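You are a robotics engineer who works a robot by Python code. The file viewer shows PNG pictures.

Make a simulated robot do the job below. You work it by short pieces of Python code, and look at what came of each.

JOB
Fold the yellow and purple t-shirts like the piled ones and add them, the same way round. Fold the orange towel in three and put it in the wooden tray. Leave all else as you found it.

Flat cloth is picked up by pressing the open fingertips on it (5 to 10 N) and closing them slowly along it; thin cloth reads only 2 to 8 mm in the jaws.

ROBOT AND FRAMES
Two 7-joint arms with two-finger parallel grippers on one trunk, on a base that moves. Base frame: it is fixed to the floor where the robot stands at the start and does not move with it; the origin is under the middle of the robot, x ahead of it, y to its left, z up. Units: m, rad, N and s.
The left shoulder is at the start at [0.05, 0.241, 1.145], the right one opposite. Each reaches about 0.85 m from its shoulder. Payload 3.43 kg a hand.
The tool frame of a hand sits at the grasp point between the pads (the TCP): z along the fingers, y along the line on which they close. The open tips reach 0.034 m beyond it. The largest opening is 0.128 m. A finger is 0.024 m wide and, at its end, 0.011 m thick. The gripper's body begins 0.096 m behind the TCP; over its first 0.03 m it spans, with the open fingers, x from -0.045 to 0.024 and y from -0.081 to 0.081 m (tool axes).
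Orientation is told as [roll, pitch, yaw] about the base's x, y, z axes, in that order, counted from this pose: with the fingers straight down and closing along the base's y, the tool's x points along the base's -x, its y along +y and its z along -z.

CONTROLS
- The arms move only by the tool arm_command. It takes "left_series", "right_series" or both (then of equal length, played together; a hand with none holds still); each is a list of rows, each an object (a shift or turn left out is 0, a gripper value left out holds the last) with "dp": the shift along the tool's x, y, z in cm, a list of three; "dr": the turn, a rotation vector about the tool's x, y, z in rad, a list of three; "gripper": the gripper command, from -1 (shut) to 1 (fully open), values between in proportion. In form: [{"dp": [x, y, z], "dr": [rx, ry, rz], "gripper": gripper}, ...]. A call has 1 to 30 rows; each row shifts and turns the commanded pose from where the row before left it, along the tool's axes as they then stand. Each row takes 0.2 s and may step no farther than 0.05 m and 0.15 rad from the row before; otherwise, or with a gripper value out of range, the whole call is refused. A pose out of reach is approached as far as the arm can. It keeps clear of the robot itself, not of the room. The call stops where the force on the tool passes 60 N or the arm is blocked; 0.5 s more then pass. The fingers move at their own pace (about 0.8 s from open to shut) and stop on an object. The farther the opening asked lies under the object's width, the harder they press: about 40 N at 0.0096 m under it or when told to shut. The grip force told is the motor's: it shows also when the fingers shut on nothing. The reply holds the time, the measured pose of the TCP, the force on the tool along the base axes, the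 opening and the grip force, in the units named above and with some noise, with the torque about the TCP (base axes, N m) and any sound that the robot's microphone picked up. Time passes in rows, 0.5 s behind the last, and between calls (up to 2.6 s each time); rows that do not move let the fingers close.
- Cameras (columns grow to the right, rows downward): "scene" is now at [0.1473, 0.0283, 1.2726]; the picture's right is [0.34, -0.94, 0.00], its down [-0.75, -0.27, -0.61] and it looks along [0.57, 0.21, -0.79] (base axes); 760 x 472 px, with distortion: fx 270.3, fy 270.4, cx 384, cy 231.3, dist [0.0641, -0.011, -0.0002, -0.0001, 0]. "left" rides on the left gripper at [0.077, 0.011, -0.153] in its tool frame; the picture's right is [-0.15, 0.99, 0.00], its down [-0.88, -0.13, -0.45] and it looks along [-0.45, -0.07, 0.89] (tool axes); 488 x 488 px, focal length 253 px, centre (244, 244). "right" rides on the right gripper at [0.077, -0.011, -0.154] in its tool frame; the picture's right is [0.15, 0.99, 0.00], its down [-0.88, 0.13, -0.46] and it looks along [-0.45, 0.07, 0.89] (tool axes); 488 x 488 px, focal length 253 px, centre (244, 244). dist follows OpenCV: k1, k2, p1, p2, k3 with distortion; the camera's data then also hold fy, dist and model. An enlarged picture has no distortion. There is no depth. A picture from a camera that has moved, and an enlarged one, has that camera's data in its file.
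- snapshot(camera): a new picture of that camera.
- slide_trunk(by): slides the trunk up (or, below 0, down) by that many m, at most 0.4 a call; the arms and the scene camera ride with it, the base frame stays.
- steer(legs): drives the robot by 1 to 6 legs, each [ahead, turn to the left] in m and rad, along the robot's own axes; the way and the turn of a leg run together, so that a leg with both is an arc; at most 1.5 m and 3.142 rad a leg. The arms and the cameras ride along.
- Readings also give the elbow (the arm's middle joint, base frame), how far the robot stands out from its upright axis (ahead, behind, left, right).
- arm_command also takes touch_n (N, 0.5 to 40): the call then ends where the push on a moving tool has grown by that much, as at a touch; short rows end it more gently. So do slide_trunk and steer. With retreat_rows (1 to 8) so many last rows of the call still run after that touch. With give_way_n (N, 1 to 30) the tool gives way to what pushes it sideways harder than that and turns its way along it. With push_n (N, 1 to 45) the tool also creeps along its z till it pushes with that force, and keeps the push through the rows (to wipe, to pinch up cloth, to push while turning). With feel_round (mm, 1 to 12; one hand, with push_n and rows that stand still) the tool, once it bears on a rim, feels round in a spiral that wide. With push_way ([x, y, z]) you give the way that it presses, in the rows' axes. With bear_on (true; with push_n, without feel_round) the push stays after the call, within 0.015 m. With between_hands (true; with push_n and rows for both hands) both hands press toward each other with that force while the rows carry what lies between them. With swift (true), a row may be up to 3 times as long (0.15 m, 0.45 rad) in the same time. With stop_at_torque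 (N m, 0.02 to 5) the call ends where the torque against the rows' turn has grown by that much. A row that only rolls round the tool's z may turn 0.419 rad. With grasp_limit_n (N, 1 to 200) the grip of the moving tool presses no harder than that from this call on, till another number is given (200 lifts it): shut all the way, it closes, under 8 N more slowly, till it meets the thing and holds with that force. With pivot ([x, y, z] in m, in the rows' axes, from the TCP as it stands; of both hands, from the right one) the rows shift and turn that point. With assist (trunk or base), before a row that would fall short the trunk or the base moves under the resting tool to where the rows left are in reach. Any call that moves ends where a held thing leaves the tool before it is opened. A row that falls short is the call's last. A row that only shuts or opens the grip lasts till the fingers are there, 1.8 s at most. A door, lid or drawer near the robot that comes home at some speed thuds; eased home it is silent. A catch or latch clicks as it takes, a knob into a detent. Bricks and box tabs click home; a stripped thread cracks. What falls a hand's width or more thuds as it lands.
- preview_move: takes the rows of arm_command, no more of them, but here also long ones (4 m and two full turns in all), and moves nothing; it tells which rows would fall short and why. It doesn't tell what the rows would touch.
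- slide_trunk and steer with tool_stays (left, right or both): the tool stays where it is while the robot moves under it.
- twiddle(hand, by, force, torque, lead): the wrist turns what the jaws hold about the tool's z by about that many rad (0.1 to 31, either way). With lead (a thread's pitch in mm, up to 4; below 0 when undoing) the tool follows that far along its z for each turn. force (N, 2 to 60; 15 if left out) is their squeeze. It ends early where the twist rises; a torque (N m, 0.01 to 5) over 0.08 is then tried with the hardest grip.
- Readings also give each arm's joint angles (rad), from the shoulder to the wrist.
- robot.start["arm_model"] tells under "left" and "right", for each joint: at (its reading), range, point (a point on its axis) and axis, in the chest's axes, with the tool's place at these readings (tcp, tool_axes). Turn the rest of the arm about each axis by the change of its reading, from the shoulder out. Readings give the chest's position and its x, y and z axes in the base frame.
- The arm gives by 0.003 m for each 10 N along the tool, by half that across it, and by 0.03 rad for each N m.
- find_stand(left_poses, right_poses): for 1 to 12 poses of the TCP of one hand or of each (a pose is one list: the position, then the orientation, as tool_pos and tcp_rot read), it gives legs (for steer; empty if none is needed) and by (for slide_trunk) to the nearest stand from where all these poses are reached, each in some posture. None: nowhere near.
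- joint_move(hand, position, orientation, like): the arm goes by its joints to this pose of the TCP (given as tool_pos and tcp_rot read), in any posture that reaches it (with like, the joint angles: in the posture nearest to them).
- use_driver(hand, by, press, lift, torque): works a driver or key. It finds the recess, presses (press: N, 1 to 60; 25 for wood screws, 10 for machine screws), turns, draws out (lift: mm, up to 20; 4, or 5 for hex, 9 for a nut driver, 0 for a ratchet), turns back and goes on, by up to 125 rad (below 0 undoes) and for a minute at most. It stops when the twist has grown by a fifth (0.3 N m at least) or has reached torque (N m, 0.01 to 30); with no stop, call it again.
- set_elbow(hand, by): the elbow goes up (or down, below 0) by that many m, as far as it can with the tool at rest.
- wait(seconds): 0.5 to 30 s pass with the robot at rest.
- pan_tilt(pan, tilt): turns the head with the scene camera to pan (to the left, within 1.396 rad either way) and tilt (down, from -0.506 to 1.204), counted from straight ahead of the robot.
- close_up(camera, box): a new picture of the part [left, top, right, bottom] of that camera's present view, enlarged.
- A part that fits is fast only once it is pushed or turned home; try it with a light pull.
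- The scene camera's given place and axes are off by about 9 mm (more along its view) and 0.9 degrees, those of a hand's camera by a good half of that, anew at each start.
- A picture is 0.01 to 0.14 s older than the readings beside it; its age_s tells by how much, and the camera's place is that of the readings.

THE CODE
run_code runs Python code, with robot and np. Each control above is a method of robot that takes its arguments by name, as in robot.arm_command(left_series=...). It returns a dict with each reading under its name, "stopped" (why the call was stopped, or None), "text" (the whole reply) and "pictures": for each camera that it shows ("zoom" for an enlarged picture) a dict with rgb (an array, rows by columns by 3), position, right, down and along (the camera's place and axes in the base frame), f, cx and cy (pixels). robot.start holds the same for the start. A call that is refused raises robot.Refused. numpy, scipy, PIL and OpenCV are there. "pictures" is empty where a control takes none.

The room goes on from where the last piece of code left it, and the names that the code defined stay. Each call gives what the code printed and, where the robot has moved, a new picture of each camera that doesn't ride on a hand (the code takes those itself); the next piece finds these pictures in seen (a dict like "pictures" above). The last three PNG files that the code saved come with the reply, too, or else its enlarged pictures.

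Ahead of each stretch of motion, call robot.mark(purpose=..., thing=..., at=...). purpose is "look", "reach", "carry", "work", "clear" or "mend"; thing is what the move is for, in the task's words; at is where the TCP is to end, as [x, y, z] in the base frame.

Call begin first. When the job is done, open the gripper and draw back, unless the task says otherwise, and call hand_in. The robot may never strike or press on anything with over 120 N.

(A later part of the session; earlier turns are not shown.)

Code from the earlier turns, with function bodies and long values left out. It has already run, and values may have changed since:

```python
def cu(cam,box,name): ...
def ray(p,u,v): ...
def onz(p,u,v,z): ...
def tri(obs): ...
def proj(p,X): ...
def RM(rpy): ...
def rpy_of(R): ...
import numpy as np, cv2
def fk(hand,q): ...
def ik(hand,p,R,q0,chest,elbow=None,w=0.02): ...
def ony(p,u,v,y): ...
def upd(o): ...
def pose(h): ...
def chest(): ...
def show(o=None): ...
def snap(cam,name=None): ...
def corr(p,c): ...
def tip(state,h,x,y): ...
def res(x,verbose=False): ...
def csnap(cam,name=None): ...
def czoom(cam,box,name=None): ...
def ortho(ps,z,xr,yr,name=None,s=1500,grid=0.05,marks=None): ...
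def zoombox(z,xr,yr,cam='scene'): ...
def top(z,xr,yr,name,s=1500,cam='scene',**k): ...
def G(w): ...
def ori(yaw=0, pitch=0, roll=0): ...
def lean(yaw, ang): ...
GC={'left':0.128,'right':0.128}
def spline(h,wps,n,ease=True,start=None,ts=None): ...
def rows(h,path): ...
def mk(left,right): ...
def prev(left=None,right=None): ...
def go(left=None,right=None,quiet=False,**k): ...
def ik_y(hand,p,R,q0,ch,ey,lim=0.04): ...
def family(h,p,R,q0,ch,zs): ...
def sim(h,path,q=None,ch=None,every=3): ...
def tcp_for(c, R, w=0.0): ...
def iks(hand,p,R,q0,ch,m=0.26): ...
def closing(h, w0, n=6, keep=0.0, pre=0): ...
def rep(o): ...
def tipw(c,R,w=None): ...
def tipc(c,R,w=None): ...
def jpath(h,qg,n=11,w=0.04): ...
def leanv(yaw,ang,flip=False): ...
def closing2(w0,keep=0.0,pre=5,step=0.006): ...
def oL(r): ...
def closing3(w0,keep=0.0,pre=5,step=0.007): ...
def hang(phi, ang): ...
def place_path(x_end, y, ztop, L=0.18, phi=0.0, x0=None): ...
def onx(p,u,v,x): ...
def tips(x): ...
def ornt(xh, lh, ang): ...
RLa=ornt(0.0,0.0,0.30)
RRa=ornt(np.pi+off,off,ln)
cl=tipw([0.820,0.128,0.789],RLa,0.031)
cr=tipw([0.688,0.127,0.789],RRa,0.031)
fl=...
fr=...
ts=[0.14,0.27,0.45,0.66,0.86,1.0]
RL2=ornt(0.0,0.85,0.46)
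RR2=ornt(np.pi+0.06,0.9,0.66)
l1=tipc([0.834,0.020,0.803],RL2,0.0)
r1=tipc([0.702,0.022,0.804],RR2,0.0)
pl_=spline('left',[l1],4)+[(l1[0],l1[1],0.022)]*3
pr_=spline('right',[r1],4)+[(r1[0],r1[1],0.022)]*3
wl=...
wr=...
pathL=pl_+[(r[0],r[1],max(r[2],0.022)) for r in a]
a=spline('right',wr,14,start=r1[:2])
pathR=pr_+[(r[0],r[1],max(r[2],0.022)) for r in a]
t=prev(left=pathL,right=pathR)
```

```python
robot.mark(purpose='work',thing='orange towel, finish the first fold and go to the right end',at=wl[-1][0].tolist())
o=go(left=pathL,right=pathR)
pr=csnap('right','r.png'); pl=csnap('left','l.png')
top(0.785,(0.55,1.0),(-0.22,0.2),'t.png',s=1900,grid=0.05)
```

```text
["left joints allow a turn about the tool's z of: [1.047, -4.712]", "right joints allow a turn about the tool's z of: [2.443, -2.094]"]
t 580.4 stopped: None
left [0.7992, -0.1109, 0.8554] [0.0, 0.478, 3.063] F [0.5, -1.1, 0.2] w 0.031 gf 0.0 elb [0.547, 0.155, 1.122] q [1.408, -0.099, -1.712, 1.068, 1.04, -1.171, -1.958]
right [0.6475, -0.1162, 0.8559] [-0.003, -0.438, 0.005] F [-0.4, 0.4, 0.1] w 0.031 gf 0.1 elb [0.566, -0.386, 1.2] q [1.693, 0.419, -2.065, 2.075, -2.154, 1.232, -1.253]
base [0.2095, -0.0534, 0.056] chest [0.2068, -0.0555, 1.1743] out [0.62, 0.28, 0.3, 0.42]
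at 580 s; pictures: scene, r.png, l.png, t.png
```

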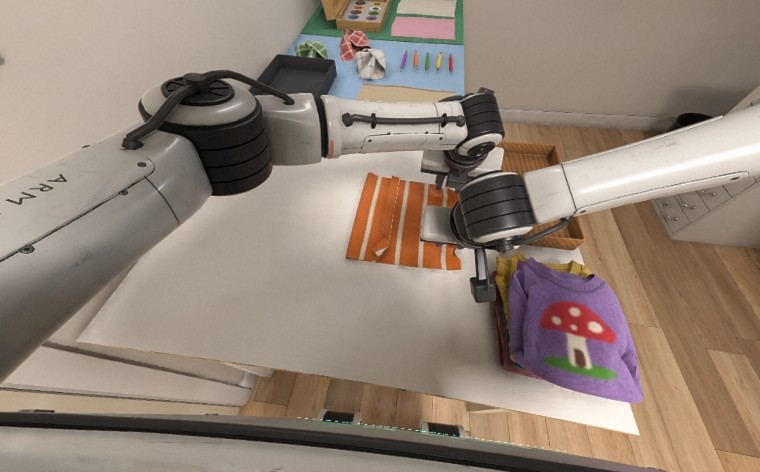

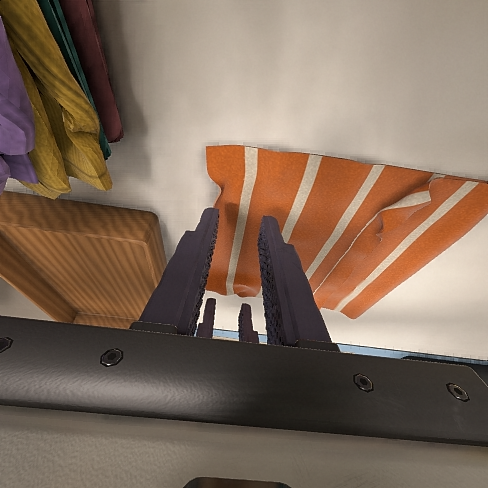

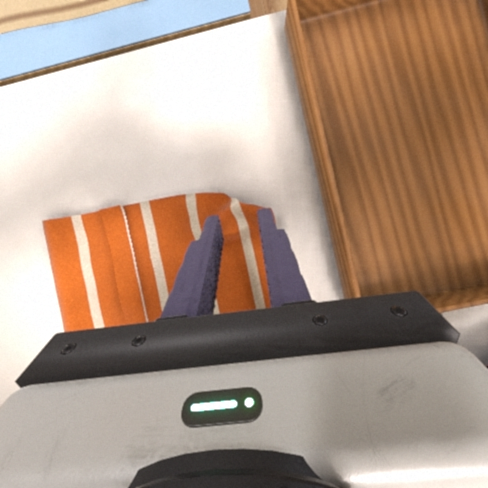

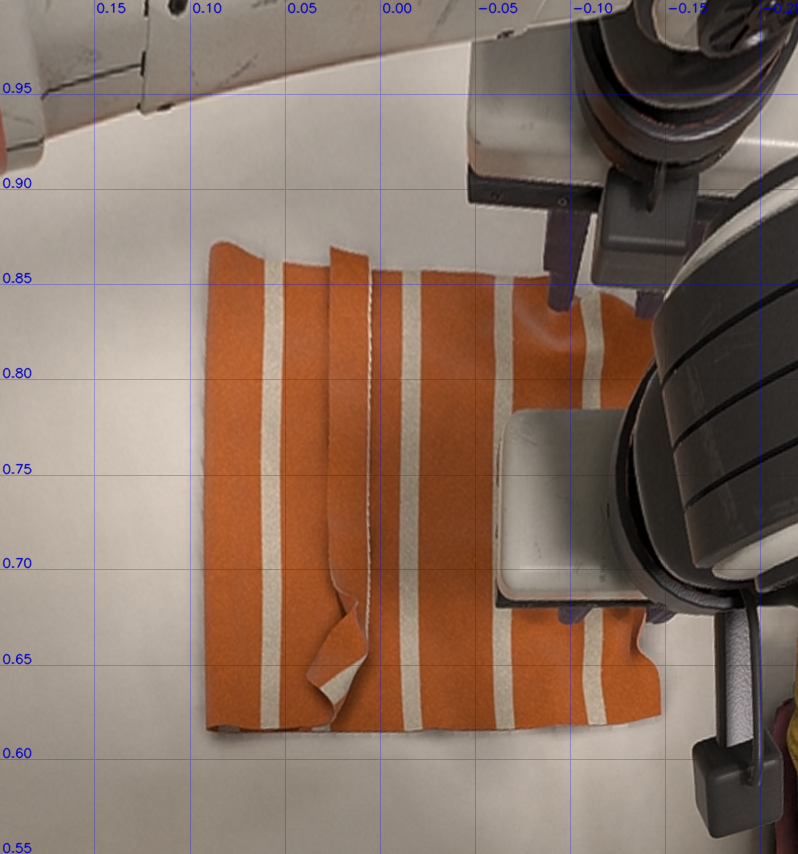

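```python
RLs=ornt(-0.03,-0.03,0.40); RRs=ornt(np.pi,0.0,0.38)
def tw(x,y,z_,R,w): return tipw([x,y,z_],R,w)
wl=[tw(0.80,-0.02,0.825,RLs,0.031),tw(0.80,0.052,0.815,RLs,0.031),tw(0.80,0.056,0.793,RLs,0.031),tw(0.80,0.030,0.788,RLs,0.031),tw(0.80,-0.025,0.787,RLs,0.031),tw(0.80,-0.055,0.80,ornt(-0.05,-0.05,0.44),0.031),tw(0.802,-0.114,0.812,ornt(-0.08,-0.08,0.48),0.031)]
wr=[tw(0.648,-0.02,0.828,RRs,0.031),tw(0.645,0.058,0.82,RRs,0.031),tw(0.645,0.064,0.794,RRs,0.031),tw(0.645,0.036,0.789,RRs,0.031),tw(0.645,-0.022,0.787,RRs,0.031),tw(0.648,-0.055,0.80,ornt(np.pi,0,0.41),0.031),tw(0.655,-0.118,0.812,ornt(np.pi,0,0.44),0.031)]
ts=[0.13,0.26,0.36,0.48,0.72,0.84,1.0]
pathL=spline('left',wl,30,ts=ts); pathR=spline('right',wr,30,ts=ts)
print([np.round(tips(r),3).tolist() for r in pathL])
t=prev(left=pathL,right=pathR)
if 'every row' in t:
    robot.mark(purpose='work',thing='orange towel, stroke the first flap flat',at=wl[-1][0].tolist())
    o=go(left=pathL,right=pathR)
    pr=csnap('right','r.png'); pl=csnap('left','l.png')
    top(0.785,(0.55,1.0),(-0.22,0.2),'t.png',s=1900,grid=0.05)
```

```text
[[0.814, -0.098, 0.827], [0.813, -0.082, 0.828], [0.813, -0.064, 0.829], [0.812, -0.046, 0.83], [0.811, -0.026, 0.83], [0.811, -0.006, 0.829], [0.811, 0.018, 0.827], [0.811, 0.04, 0.824], [0.811, 0.051, 0.82], [0.811, 0.054, 0.812], [0.811, 0.055, 0.801], [0.811, 0.055, 0.797], [0.811, 0.047, 0.794], [0.811, 0.035, 0.793], [0.811, 0.025, 0.793], [0.811, 0.016, 0.792], [0.811, 0.007, 0.792], [0.811, -0.003, 0.792], [0.811, -0.012, 0.792], [0.811, -0.021, 0.792], [0.811, -0.031, 0.793], [0.811, -0.039, 0.797], [0.811, -0.048, 0.802], [0.811, -0.058, 0.806], [0.811, -0.068, 0.809], [0.811, -0.078, 0.811], [0.812, -0.088, 0.813], [0.812, -0.098, 0.815], [0.812, -0.107, 0.816], [0.813,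 -0.115, 0.818]]
left_series 30 max step 2.4 0.021
right_series 30 max step 2.56 0.013
every row is in reach
["left joints allow a turn about the tool's z of: [1.047, -4.538]", "right joints allow a turn about the tool's z of: [2.269, -2.094]"]
t 586.9 stopped: None
left [0.7978, -0.1137, 0.8471] [-0.002, 0.478, 3.067] F [1.4, 0.4, 0.2] w 0.031 gf 0.0 elb [0.546, 0.151, 1.116] q [1.388, -0.113, -1.712, 1.051, 1.019, -1.168, -1.953]
right [0.6515, -0.1172, 0.8487] [0.002, -0.445, 0.002] F [-0.8, 0.6, -0.1] w 0.031 gf 0.1 elb [0.567, -0.383, 1.202] q [1.702, 0.407, -2.103, 2.061, -2.173, 1.196, -1.234]
base [0.2095, -0.0534, 0.056] chest [0.2068, -0.0554, 1.1745] out [0.62, 0.28, 0.3, 0.42]
at 587 s; pictures: scene, r.png, l.png, t.png
```

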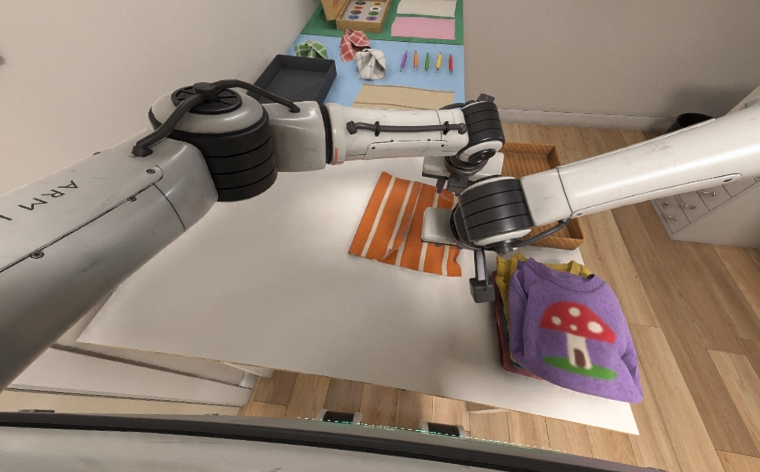

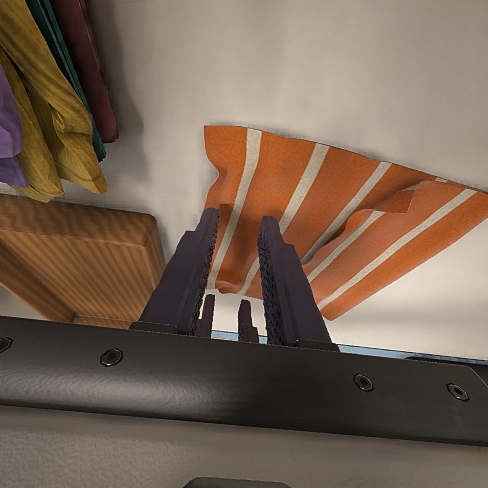

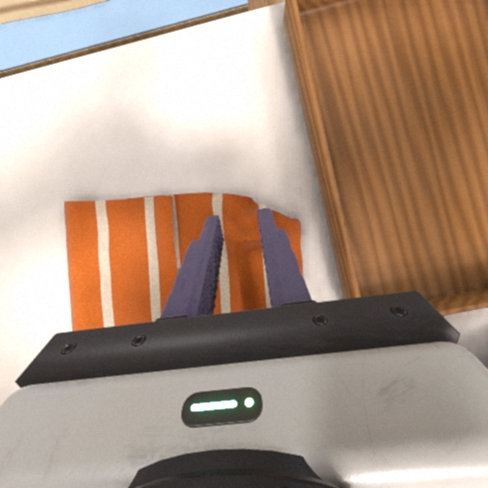

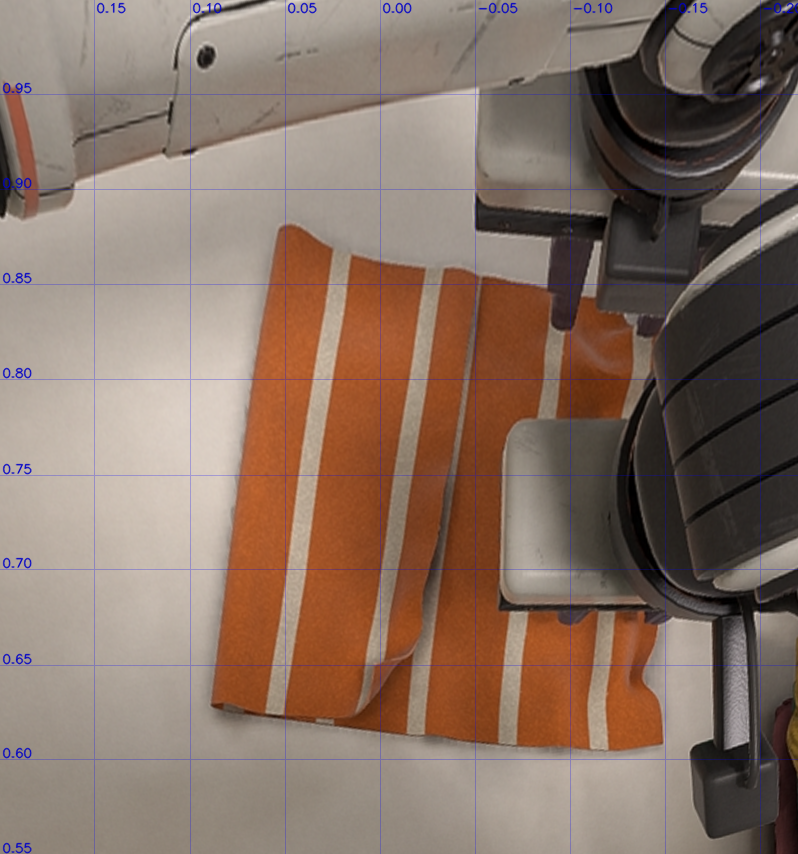

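```python
ortho([pl],0.783,(0.70,0.90),(-0.2,0.0),'ol.png',s=3000,grid=0.05)
ortho([pr],0.783,(0.58,0.86),(-0.2,0.0),'or.png',s=3000,grid=0.05)
print('L',onz(pl,300,222,0.783),onz(pl,303,270,0.783),'R',onz(pr,204,126,0.782),onz(pr,206,155,0.782),onz(pr,219,175,0.785),onz(pr,207,198,0.782))
```

```text
L [ 0.809 -0.169  0.783] [ 0.763 -0.162  0.783] R [ 0.612 -0.15   0.782] [ 0.633 -0.148  0.782] [ 0.647 -0.137  0.785] [ 0.675 -0.146  0.782]
at 587 s; pictures: ol.png, or.png
```

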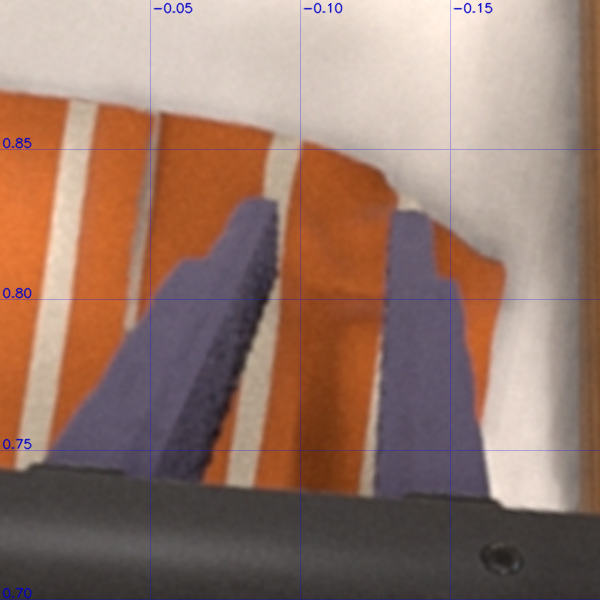

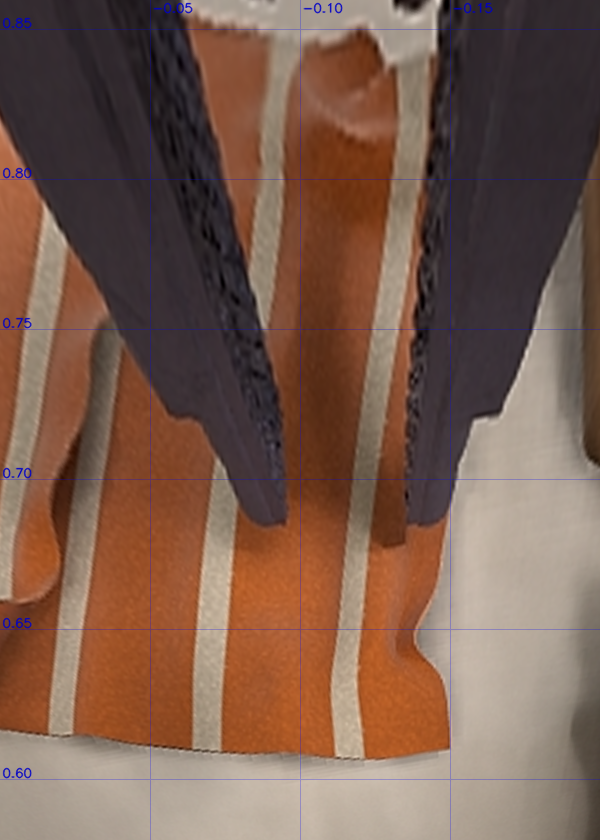

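```python
RLb=ornt(-0.13,-0.13,0.44); RRb=ornt(np.pi-0.13,-0.13,0.42)
cl=tipw([0.781,-0.140,0.789],RLb,0.031); cr=tipw([0.634,-0.122,0.789],RRb,0.031)
pathL=spline('left',[cl],5); pathR=spline('right',[cr],5)
t=prev(left=pathL+spline('left',[(cl[0]+RLb[:,2]*0.012,RLb,0.031)],1,start=cl[:2]),right=pathR+spline('right',[(cr[0]+RRb[:,2]*0.012,RRb,0.031)],1,start=cr[:2]))
if 'every row' in t:
    robot.mark(purpose='reach',thing='orange towel, right end',at=(cl[0]-[0,0,0.008]).tolist())
    o=go(left=pathL,right=pathR,quiet=True)
    o=robot.arm_command(left_series=closing2(0.031,0.0,pre=6),right_series=closing2(0.031,0.0,pre=6),push_n=7.0); GC['right']=0.0; GC['left']=0.0
    upd(o); show()
    pr=csnap('right','r.png'); pl=csnap('left','l.png')
    top(0.785,(0.55,1.0),(-0.22,0.2),'t.png',s=1900,grid=0.05)
```

```text
left_series 6 max step 1.2 0.017
right_series 6 max step 1.2 0.034
every row is in reach
left [0.7819, -0.1407, 0.8173] [0.004, 0.452, 3.009] F [0.6, -0.4, 8.3] w 0.002 gf 39.9 elb [0.538, 0.129, 1.098] q [1.323, -0.185, -1.721, 0.967, 1.012, -1.122, -2.009]
right [0.6364, -0.1222, 0.8173] [-0.002, -0.422, -0.131] F [-0.5, 0.1, 7.6] w 0.0075 gf 19.5 elb [0.572, -0.371, 1.177] q [1.614, 0.367, -2.115, 2.025, -2.201, 1.25, -1.082]
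base [0.2095, -0.0534, 0.056] chest [0.2056, -0.0553, 1.1746] out [0.6, 0.28, 0.3, 0.4]
at 596 s; pictures: scene, r.png, l.png, t.png
```

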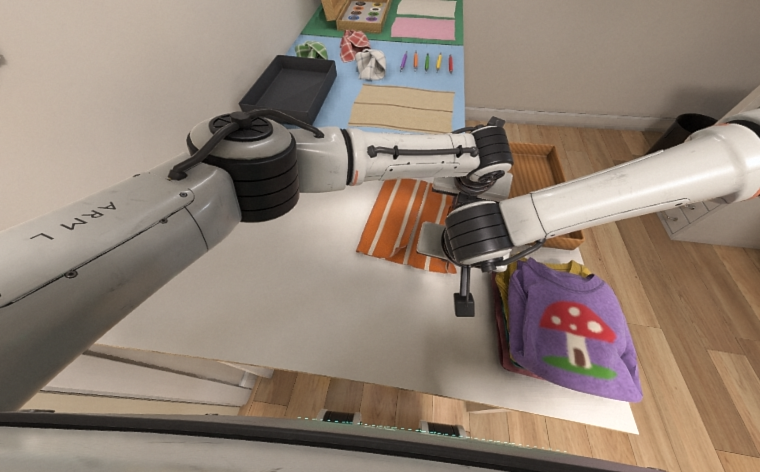

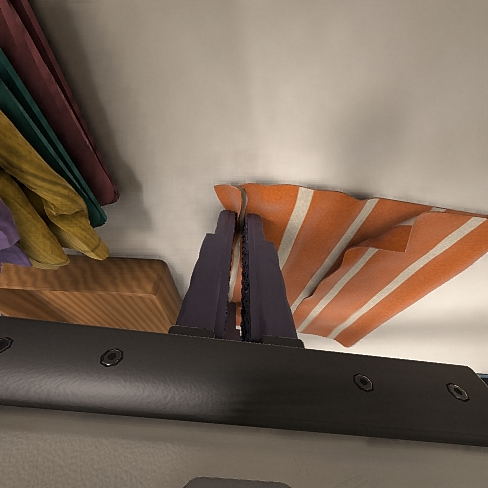

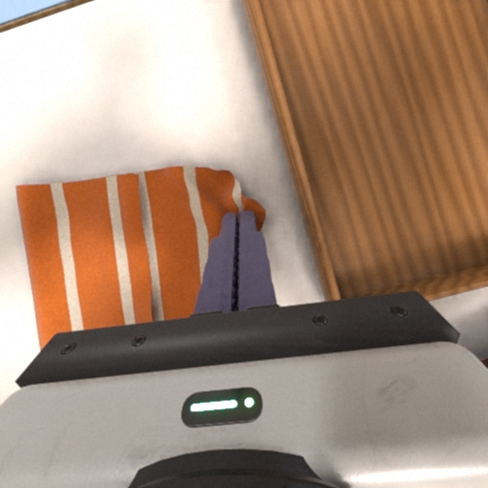

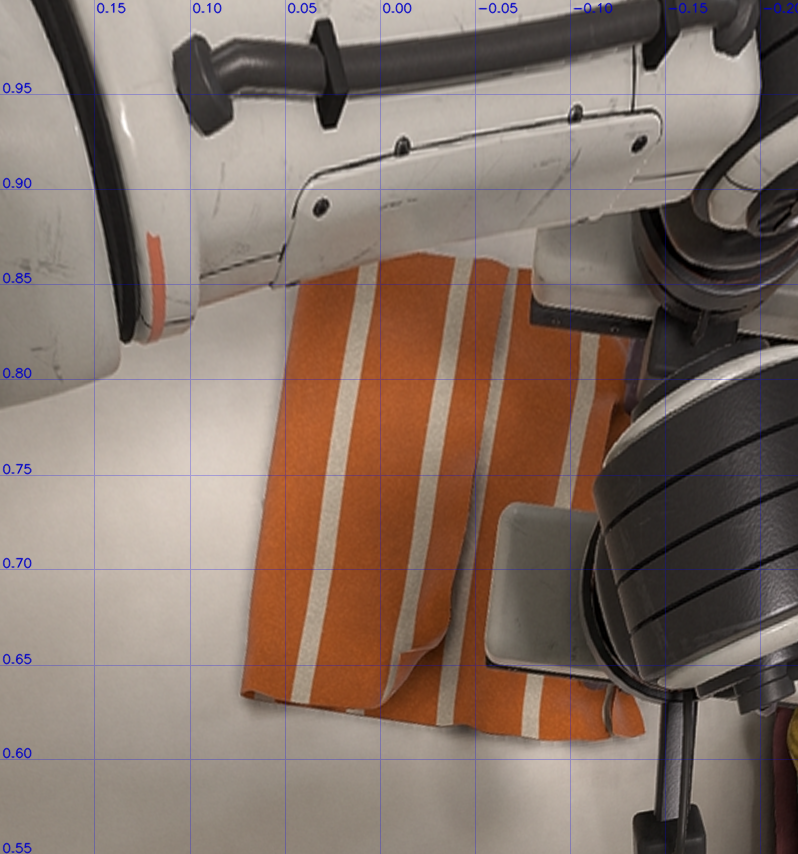

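```python
U=np.array([0.991,-0.131]); V=np.array([0.131,0.991])
def uv(u,v,z_): 
    q=U*u+V*v; return [q[0],q[1],z_]
vz=[(-0.031,0.803),(-0.005,0.823),(0.04,0.832),(0.08,0.823),(0.102,0.808)]
ll=[(-0.2,0.44),(-0.4,0.46),(-0.7,0.52),(-0.9,0.58),(-0.95,0.62)]
lr=[(-0.2,0.42),(-0.35,0.42),(-0.55,0.43),(-0.7,0.44),(-0.75,0.45)]
fl=[tipc(uv(0.808,v,z_),ornt(-0.13,a_,b_),0.0) for (v,z_),(a_,b_) in zip(vz,ll)]
fr=[tipc(uv(0.661,v,z_),ornt(np.pi-0.13,a_,b_),0.0) for (v,z_),(a_,b_) in zip(vz,lr)]
pathL=spline('left',fl,20); pathR=spline('right',fr,20)
t=prev(left=pathL,right=pathR); sim('left',pathL,every=10); sim('right',pathR,every=10)
if 'every row' in t:
    robot.mark(purpose='work',thing='orange towel, fold the second third',at=fl[-1][0].tolist())
    o=go(left=pathL,right=pathR)
    pr=csnap('right','r.png'); pl=csnap('left','l.png')
    top(0.787,(0.55,1.0),(-0.22,0.2),'t.png',s=1900,grid=0.05)
```

```text
left_series 20 max step 1.13 0.034
right_series 20 max step 1.1 0.019
every row is in reach
left 0 [ 0.782 -0.139  0.822] [ 1.33 -0.17 -1.71  0.99  1.02 -1.13 -2.01] 0.0 0.0 elb [0.538 0.133 1.101]
left 10 [ 0.792 -0.059  0.861] [ 1.34  0.24 -1.58  1.33  1.16 -0.98 -2.15] 0.0 0.0 elb [0.536 0.261 1.105]
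left 19 [0.803 0.011 0.836] [ 1.22  0.46 -1.48  1.31  1.4  -0.81 -2.52] 0.0 0.0 elb [0.504 0.323 1.077]
max elbow y 0.323
right 0 [ 0.637 -0.121  0.822] [ 1.62  0.36 -2.11  2.02 -2.18  1.26 -1.09] 0.0 0.0 elb [ 0.571 -0.369  1.181]
right 10 [ 0.648 -0.044  0.863] [ 1.66  0.05 -1.97  1.71 -1.87  1.45 -1.22] 0.0 0.0 elb [ 0.579 -0.271  1.195]
right 19 [0.658 0.025 0.839] [ 1.55 -0.24 -1.97  1.28 -1.79  1.5  -1.37] 0.0 0.0 elb [ 0.56  -0.184  1.162]
max elbow y -0.184
["left joints allow a turn about the tool's z of: [0.349, -5.934]", "right joints allow a turn about the tool's z of: [2.269, -1.571]"]
t 600.3 stopped: None
left [0.8036, 0.0122, 0.8319] [0.475, 0.402, 3.115] F [0.3, -1.1, 0.7] w 0.0018 gf 39.9 elb [0.505, 0.322, 1.076] q [1.213, 0.454, -1.484, 1.306, 1.393, -0.815, -2.517]
right [0.6576, 0.0238, 0.8344] [-0.271, -0.361, -0.079] F [-0.1, 0.2, -0.6] w 0.0075 gf 19.0 elb [0.561, -0.185, 1.161] q [1.548, -0.241, -1.983, 1.283, -1.799, 1.492, -1.368]
base [0.2095, -0.0534, 0.056] chest [0.2069, -0.0556, 1.1754] out [0.64, 0.28, 0.42, 0.3]
at 600 s; pictures: scene, r.png, l.png, t.png
```

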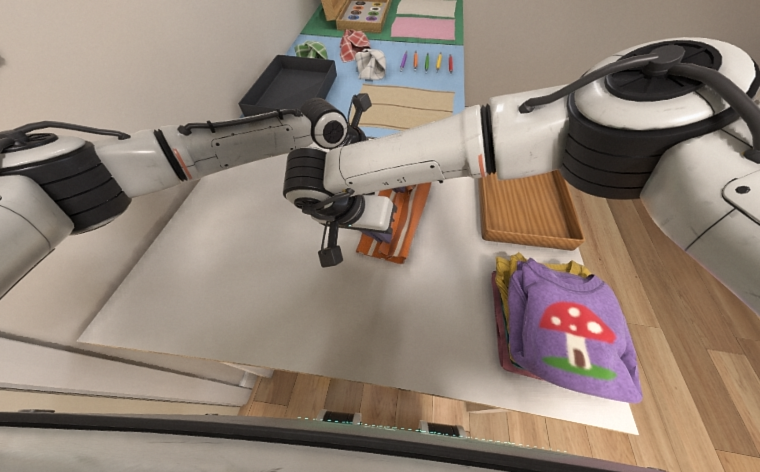

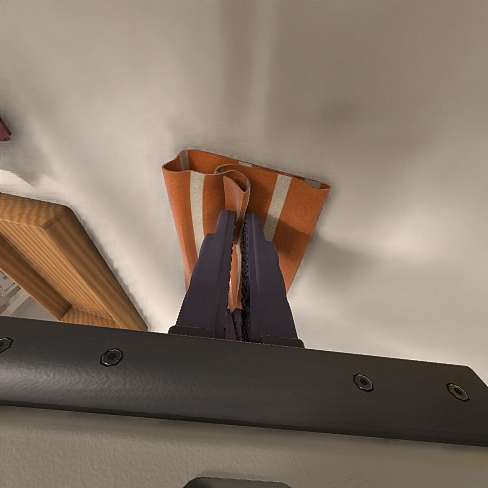

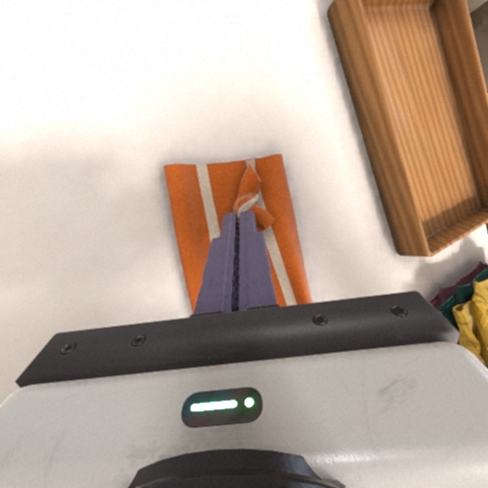

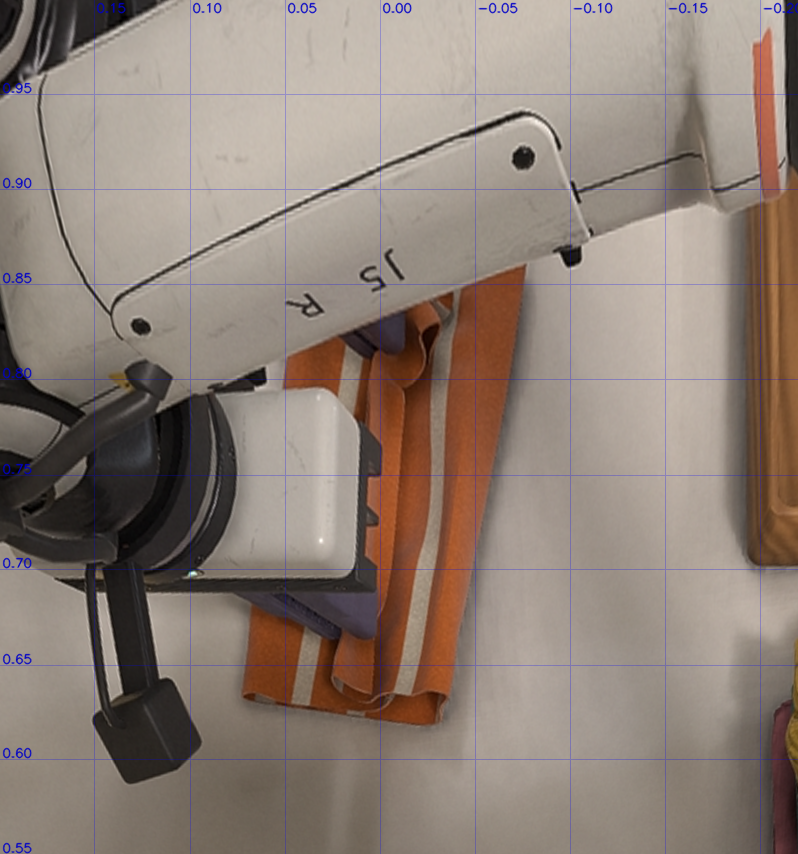

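```python
RL3=ornt(-0.13,-0.95,0.60); RR3=ornt(np.pi-0.13,-0.75,0.45)
l1=tipc(uv(0.808,0.108,0.806),RL3,0.0); r1=tipc(uv(0.661,0.106,0.806),RR3,0.0)
pl_=spline('left',[l1],2)+[(l1[0],l1[1],0.02)]*3
pr_=spline('right',[r1],2)+[(r1[0],r1[1],0.022)]*3
RLs=ornt(-0.13,-0.13,0.36); RRs=ornt(np.pi-0.13,-0.13,0.36)
wl=[tipc(uv(0.812,0.104,0.826),ornt(-0.13,-0.65,0.45),0.045),tipw(uv(0.818,0.098,0.818),RLs,0.07),tipw(uv(0.820,0.100,0.795),RLs,0.07),tipw(uv(0.823,0.135,0.793),RLs,0.07),tipw(uv(0.828,0.185,0.793),RLs,0.07),tipw(uv(0.835,0.205,0.812),ornt(-0.1,0.0,0.36),0.07),tipw(uv(0.84,0.205,0.86),ornt(0.0,0.1,0.36),0.07)]
wr=[tipc(uv(0.660,0.106,0.826),ornt(np.pi-0.13,-0.5,0.40),0.045),tipw(uv(0.648,0.104,0.820),RRs,0.07),tipw(uv(0.646,0.106,0.797),RRs,0.07),tipw(uv(0.646,0.138,0.795),ornt(np.pi-0.13,-0.1,0.36),0.07),tipw(uv(0.646,0.185,0.794),ornt(np.pi-0.13,0.0,0.36),0.07),tipw(uv(0.642,0.203,0.812),ornt(np.pi-0.15,0.2,0.38),0.07),tipw(uv(0.63,0.195,0.86),ornt(np.pi-0.2,0.4,0.40),0.07)]
ts=[0.14,0.28,0.42,0.56,0.76,0.87,1.0]
a=spline('left',wl,25,start=l1[:2],ts=ts); pathL=pl_+[(r[0],r[1],max(r[2],0.024)) for r in a]
a=spline('right',wr,25,start=r1[:2],ts=ts); pathR=pr_+[(r[0],r[1],max(r[2],0.024)) for r in a]
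print([(round(float(tips(r)[:2]@V),3),round(float(tips(r)[2]),3),round(r[2],3)) for r in pathL])
t=prev(left=pathL,right=pathR)
if 'every row' in t:
    robot.mark(purpose='work',thing='orange towel, let go and stroke the top flap flat',at=wl[-1][0].tolist())
    o=go(left=pathL,right=pathR)
    pr=csnap('right','r.png'); pl=csnap('left','l.png')
    top(0.788,(0.55,1.0),(-0.22,0.2),'t.png',s=1900,grid=0.05)
```

```text
[(0.106, 0.805, np.float64(0.0)), (0.108, 0.806, np.float64(0.0)), (0.108, 0.806, 0.02), (0.108, 0.806, 0.02), (0.108, 0.806, 0.02), (0.107, 0.811, 0.024), (0.107, 0.817, 0.024), (0.106, 0.822, np.float64(0.026)), (0.105, 0.825, np.float64(0.037)), (0.103, 0.826, np.float64(0.047)), (0.101, 0.825, np.float64(0.054)), (0.098, 0.824, np.float64(0.062)), (0.098, 0.822, np.float64(0.07)), (0.098, 0.816, np.float64(0.07)), (0.099, 0.805, np.float64(0.07)), (0.1, 0.799, np.float64(0.07)), (0.109, 0.798, np.float64(0.07)), (0.125, 0.797, np.float64(0.07)), (0.139, 0.797, np.float64(0.07)), (0.152, 0.797, np.float64(0.07)), (0.164, 0.797, np.float64(0.07)), (0.176, 0.797, np.float64(0.07)), (0.186, 0.797, np.float64(0.07)), (0.196, 0.802, np.float64(0.07)), (0.203, 0.811, np.float64(0.07)), (0.205, 0.82, np.float64(0.07)), (0.206, 0.831, np.float64(0.07)), (0.206, 0.842, np.float64(0.07)), (0.206, 0.854, np.float64(0.07)), (0.206, 0.864, np.float64(0.07))]
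left_series 30 max step 1.56 0.071
right_series 30 max step 1.4 0.046
every row is in reach
["left joints allow a turn about the tool's z of: [0.524, -5.585]", "right joints allow a turn about the tool's z of: [4.712, -1.92]"]
t 607.3 stopped: None
left [0.859, 0.0919, 0.8955] [-0.033, 0.356, 3.131] F [0.1, -0.6, 0.2] w 0.0698 gf 0.0 elb [0.541, 0.27, 1.146] q [1.475, 0.272, -1.6, 1.058, 1.244, -1.237, -2.356]
right [0.6497, 0.1028, 0.8951] [0.234, -0.325, -0.243] F [1.4, -1.0, -0.4] w 0.0703 gf 0.1 elb [0.574, -0.225, 1.181] q [1.607, -0.101, -1.805, 1.518, -1.923, 1.239, -1.155]
base [0.2095, -0.0534, 0.056] chest [0.2069, -0.0555, 1.175] out [0.69, 0.28, 0.37, 0.3]
at 607 s; pictures: scene, r.png, l.png, t.png
```

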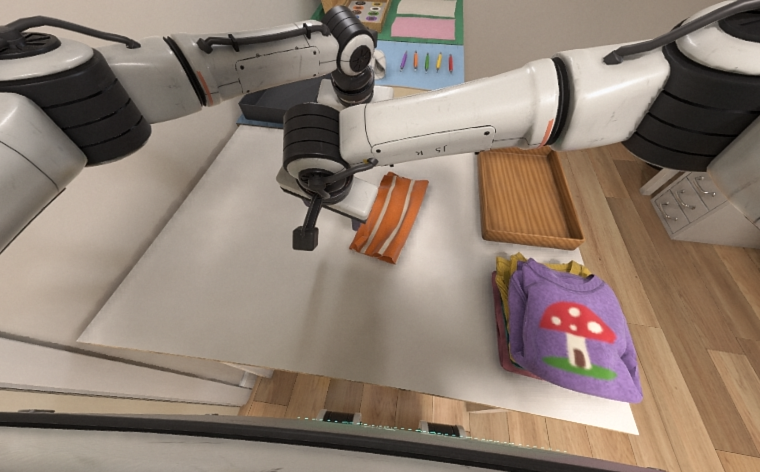

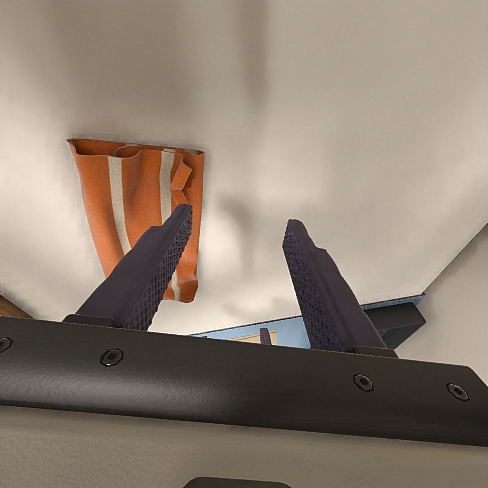

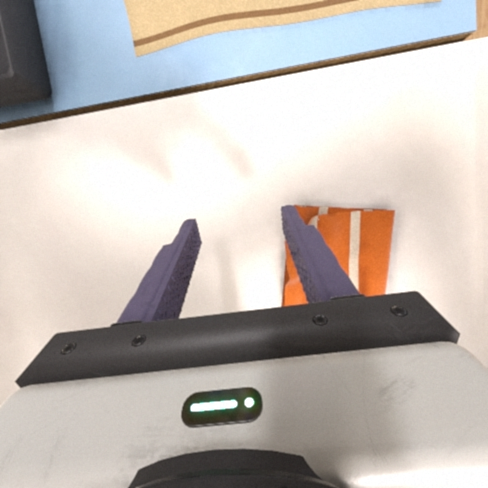

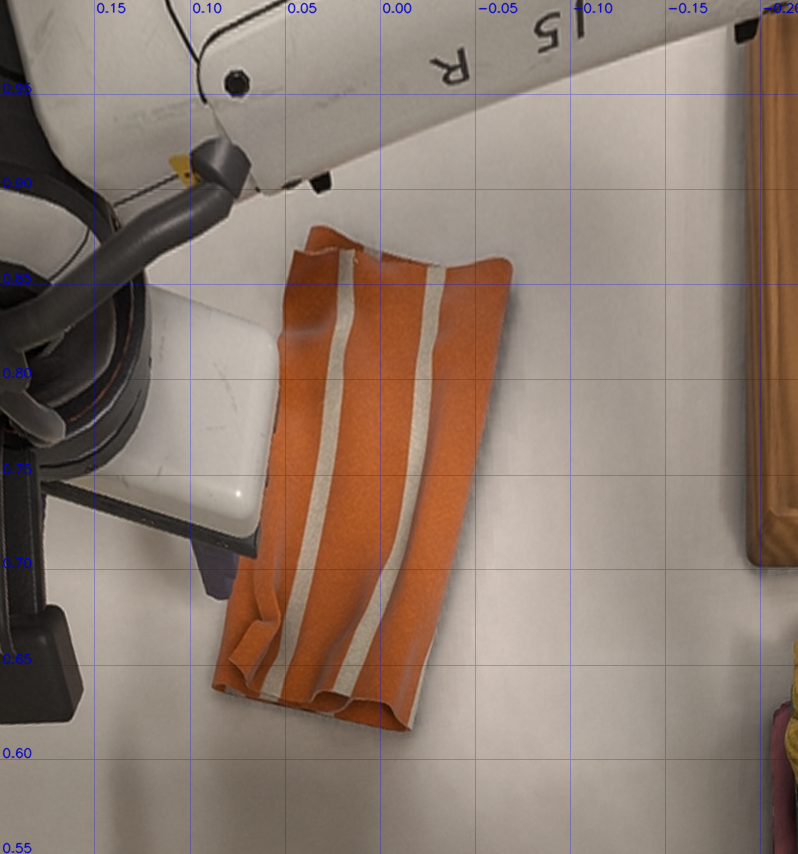

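```python
RT=ornt(np.pi-0.21,0.2,0.33)
print(RT)
cT=tipc([0.7415,-0.035,0.802],RT,0.032)
pathR=spline('right',[tipc([0.70,0.03,0.865],ornt(np.pi-0.2,0.3,0.36),0.045),tipc([0.738,-0.033,0.83],RT,0.032),cT],14)
pathL=spline('left',[tipc([0.865,0.18,0.91],ornt(0.1,0.2,0.40),0.07),tipc([0.84,0.26,0.95],ornt(0.25,0.4,0.45),0.07)],14)
t=prev(left=pathL,right=pathR); sim('left',pathL,every=14)
if 'every row' in t:
    robot.mark(purpose='reach',thing='orange towel, folded',at=(cT[0]-[0,0,0.014]).tolist())
    o=go(left=pathL,right=pathR)
    pr=csnap('right','r.png')
    ortho([pr],0.787,(0.58,0.92),(-0.12,0.12),'or.png',s=2400,grid=0.05)
    top(0.788,(0.55,1.05),(-0.42,0.12),'t.png',s=1700,grid=0.05)
```

```text
[[-0.93   0.187  0.318]
 [ 0.218  0.974  0.064]
 [-0.297  0.129 -0.946]]
left_series 14 max step 1.65 0.03
right_series 14 max step 2.01 0.011
every row is in reach
left 0 [0.859 0.099 0.899] [ 1.48  0.29 -1.6   1.07  1.24 -1.24 -2.35] 0.0 0.0 elb [0.54  0.275 1.147]
left 13 [0.826 0.254 0.981] [ 1.62  0.69 -1.58  1.41  1.2  -1.38 -2.19] 0.0 0.0 elb [0.484 0.384 1.186]
max elbow y 0.384
["left joints allow a turn about the tool's z of: [0.873, -6.283]", "right joints allow a turn about the tool's z of: [5.061, -1.571]"]
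t 610.9 stopped: None
left [0.826, 0.2542, 0.9812] [-0.072, 0.443, -2.909] F [1.2, -1.3, 0.6] w 0.0698 gf 0.0 elb [0.483, 0.384, 1.191] q [1.635, 0.688, -1.613, 1.412, 1.223, -1.363, -2.187]
right [0.7301, -0.037, 0.8344] [0.131, -0.3, -0.23] F [-0.5, -0.9, 0.1] w 0.0323 gf 0.1 elb [0.579, -0.324, 1.158] q [1.534, 0.218, -1.901, 1.518, -1.923, 1.126, -1.435]
base [0.2095, -0.0534, 0.056] chest [0.2067, -0.0556, 1.1755] out [0.67, 0.28, 0.49, 0.36]
at 611 s; pictures: scene, r.png, or.png, t.png
```

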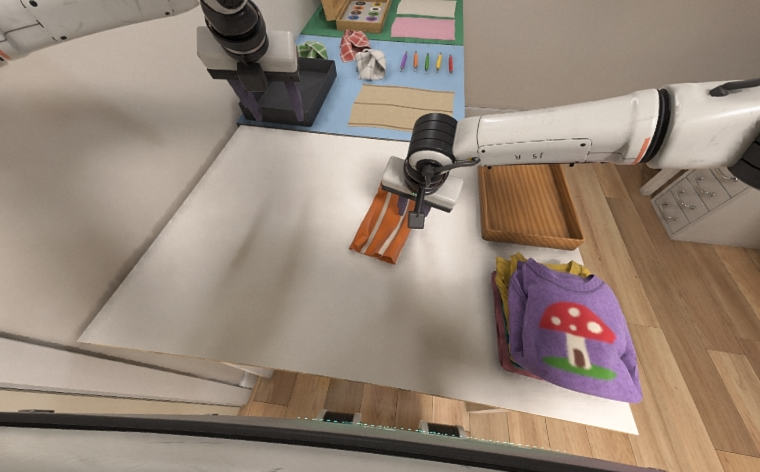

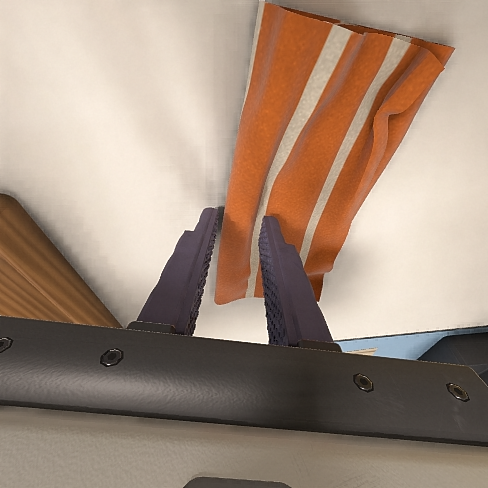

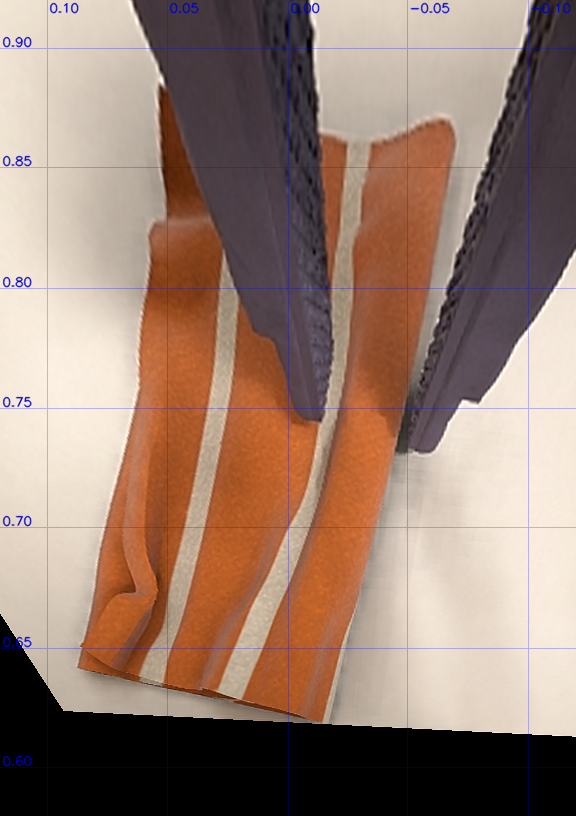

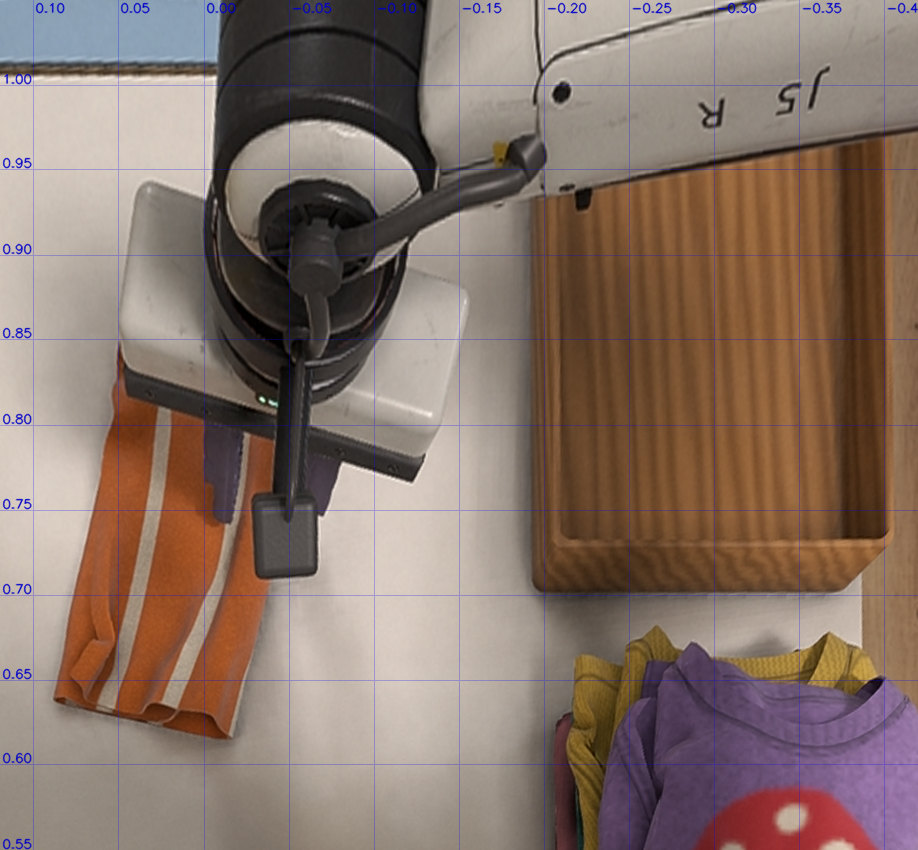

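```python
import inspect
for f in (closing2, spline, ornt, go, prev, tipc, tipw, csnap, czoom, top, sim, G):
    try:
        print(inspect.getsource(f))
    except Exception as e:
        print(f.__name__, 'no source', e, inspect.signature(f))
print(pose('right')); print(GC)
csnap('scene','s.png'); csnap('right','r.png')
```

```text
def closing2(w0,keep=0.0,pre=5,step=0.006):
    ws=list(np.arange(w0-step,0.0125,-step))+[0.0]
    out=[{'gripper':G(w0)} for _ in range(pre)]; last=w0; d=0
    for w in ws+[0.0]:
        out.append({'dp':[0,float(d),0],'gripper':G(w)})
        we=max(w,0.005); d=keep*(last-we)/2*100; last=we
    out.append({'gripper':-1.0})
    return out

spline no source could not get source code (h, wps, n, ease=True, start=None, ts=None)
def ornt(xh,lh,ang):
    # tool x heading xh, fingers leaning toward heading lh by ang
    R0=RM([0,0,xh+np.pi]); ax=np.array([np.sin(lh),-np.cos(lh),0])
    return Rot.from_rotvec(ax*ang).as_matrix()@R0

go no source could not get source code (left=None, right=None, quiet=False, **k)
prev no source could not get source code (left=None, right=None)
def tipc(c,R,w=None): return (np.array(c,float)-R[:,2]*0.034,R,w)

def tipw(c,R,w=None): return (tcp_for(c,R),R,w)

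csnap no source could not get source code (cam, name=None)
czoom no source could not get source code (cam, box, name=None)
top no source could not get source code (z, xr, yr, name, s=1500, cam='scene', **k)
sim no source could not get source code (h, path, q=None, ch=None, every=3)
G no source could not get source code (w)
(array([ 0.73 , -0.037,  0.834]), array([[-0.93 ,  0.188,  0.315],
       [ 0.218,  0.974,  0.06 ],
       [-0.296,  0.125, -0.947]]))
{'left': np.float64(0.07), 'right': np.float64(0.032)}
at 611 s; pictures: s.png, r.png
```

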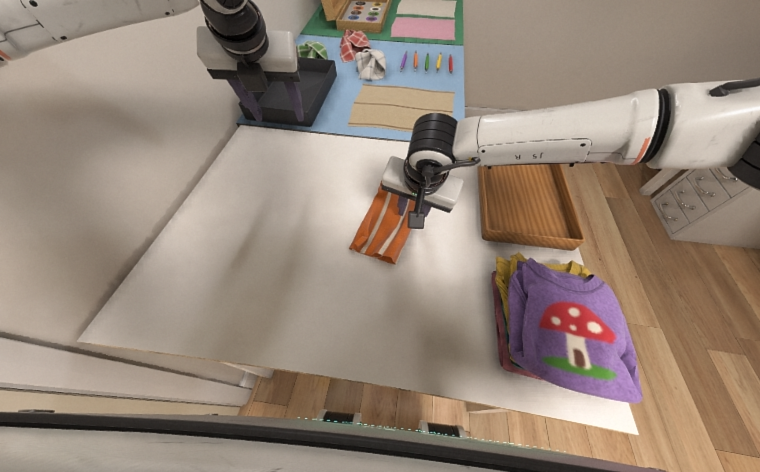

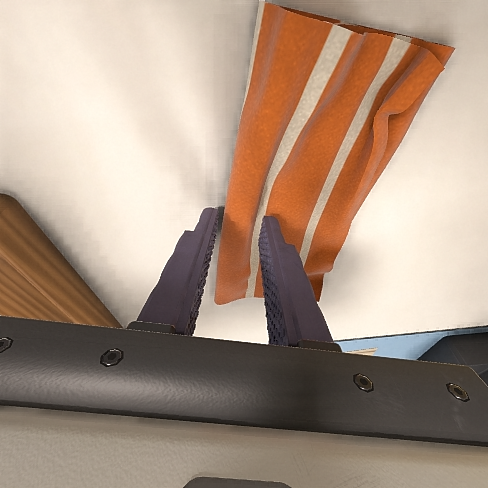

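```python
R=pose('right')[1]
robot.mark(purpose='reach',thing='orange towel',at=[0.730,-0.037,0.816])
o=robot.arm_command(right_series=closing2(0.032,-0.6,pre=6),push_n=7.5,push_way=(R.T@np.array([0,0,-1.0])).tolist()); GC['right']=0.0; upd(o)
print(o['text'])
csnap('right','r.png'); czoom('scene',[320,150,480,290],'z.png')
```

```text
time_s: 613.9
left_tool_pos: [0.8255, 0.2543, 0.9812]
left_tcp_rot: [-0.072, 0.442, -2.909]
left_ft_force: [0.7, -0.5, 0.7]
left_wrist_torque: [0.04, 0.33, 0.03]
left_grip_width: 0.0698
left_gripper_force: 0.1
left_joint angles: [1.635, 0.688, -1.613, 1.41, 1.223, -1.365, -2.189]
left_elbow: [0.483, 0.384, 1.191]
right_tool_pos: [0.7291, -0.0428, 0.818]
right_tcp_rot: [0.138, -0.302, -0.23]
right_ft_force: [0.2, 0.3, 5.9]
right_wrist_torque: [-0.06, 0.22, -0.15]
right_grip_width: 0.0022
right_gripper_force: 40.5
right_joint angles: [1.506, 0.232, -1.918, 1.522, -1.96, 1.094, -1.424]
right_elbow: [0.578, -0.329, 1.149]
right joints allow a turn about the tool's z of: [5.061, -1.571]
trunk travel left (down, up): [-0.346, 0.055]
robot x, y, heading: [0.2095, -0.0534, 0.056]
stands out: [0.67, 0.28, 0.49, 0.36]
chest position: [0.2062, -0.0554, 1.1754]
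chest axes: [[0.9983, 0.0584, 0.0007], [-0.0584, 0.9983, -0.0001], [-0.0007, 0.0, 1.0]]
head pan, tilt: [0.099, 0.977]
at 614 s; pictures: scene, r.png, z.png
```

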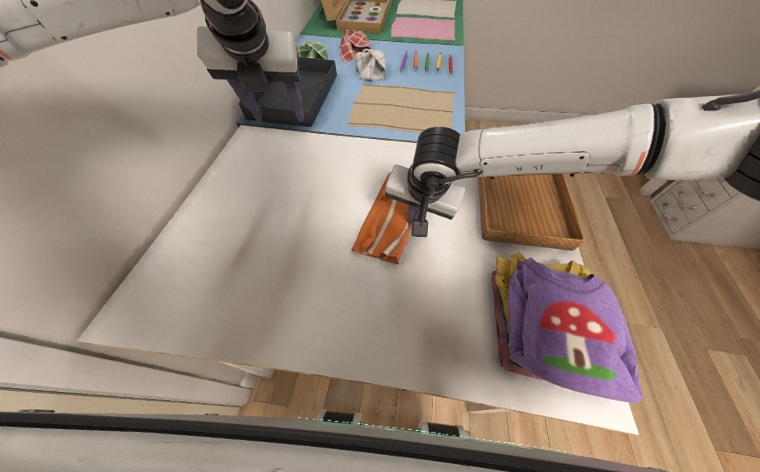

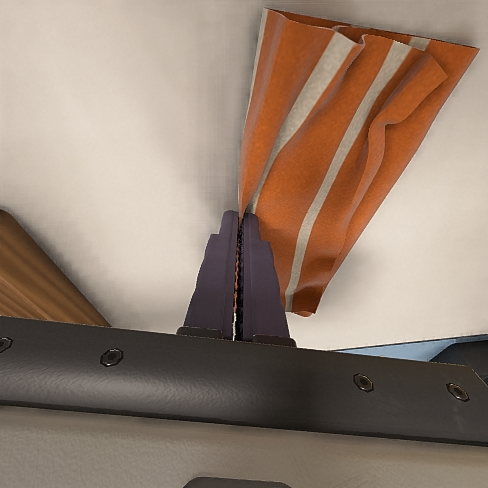

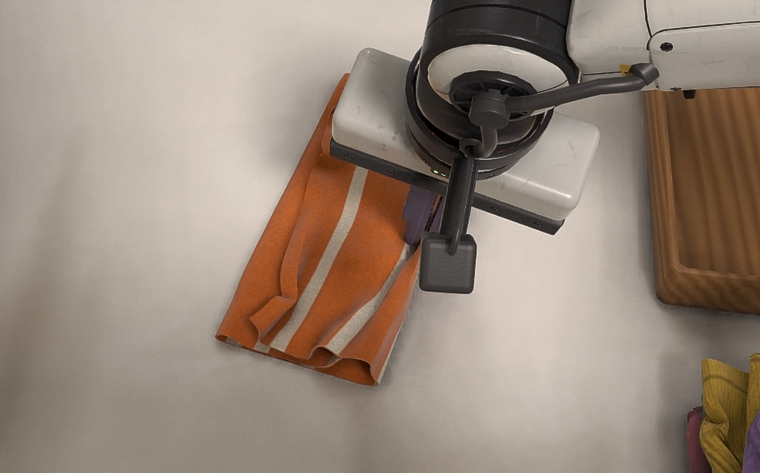

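```python
czoom('right',[220,0,488,200],'z1.png'); czoom('right',[170,150,350,340],'z2.png'); czoom('scene',[340,200,430,275],'z3.png')
```

```text
at 614 s; pictures: z1.png, z2.png, z3.png
```

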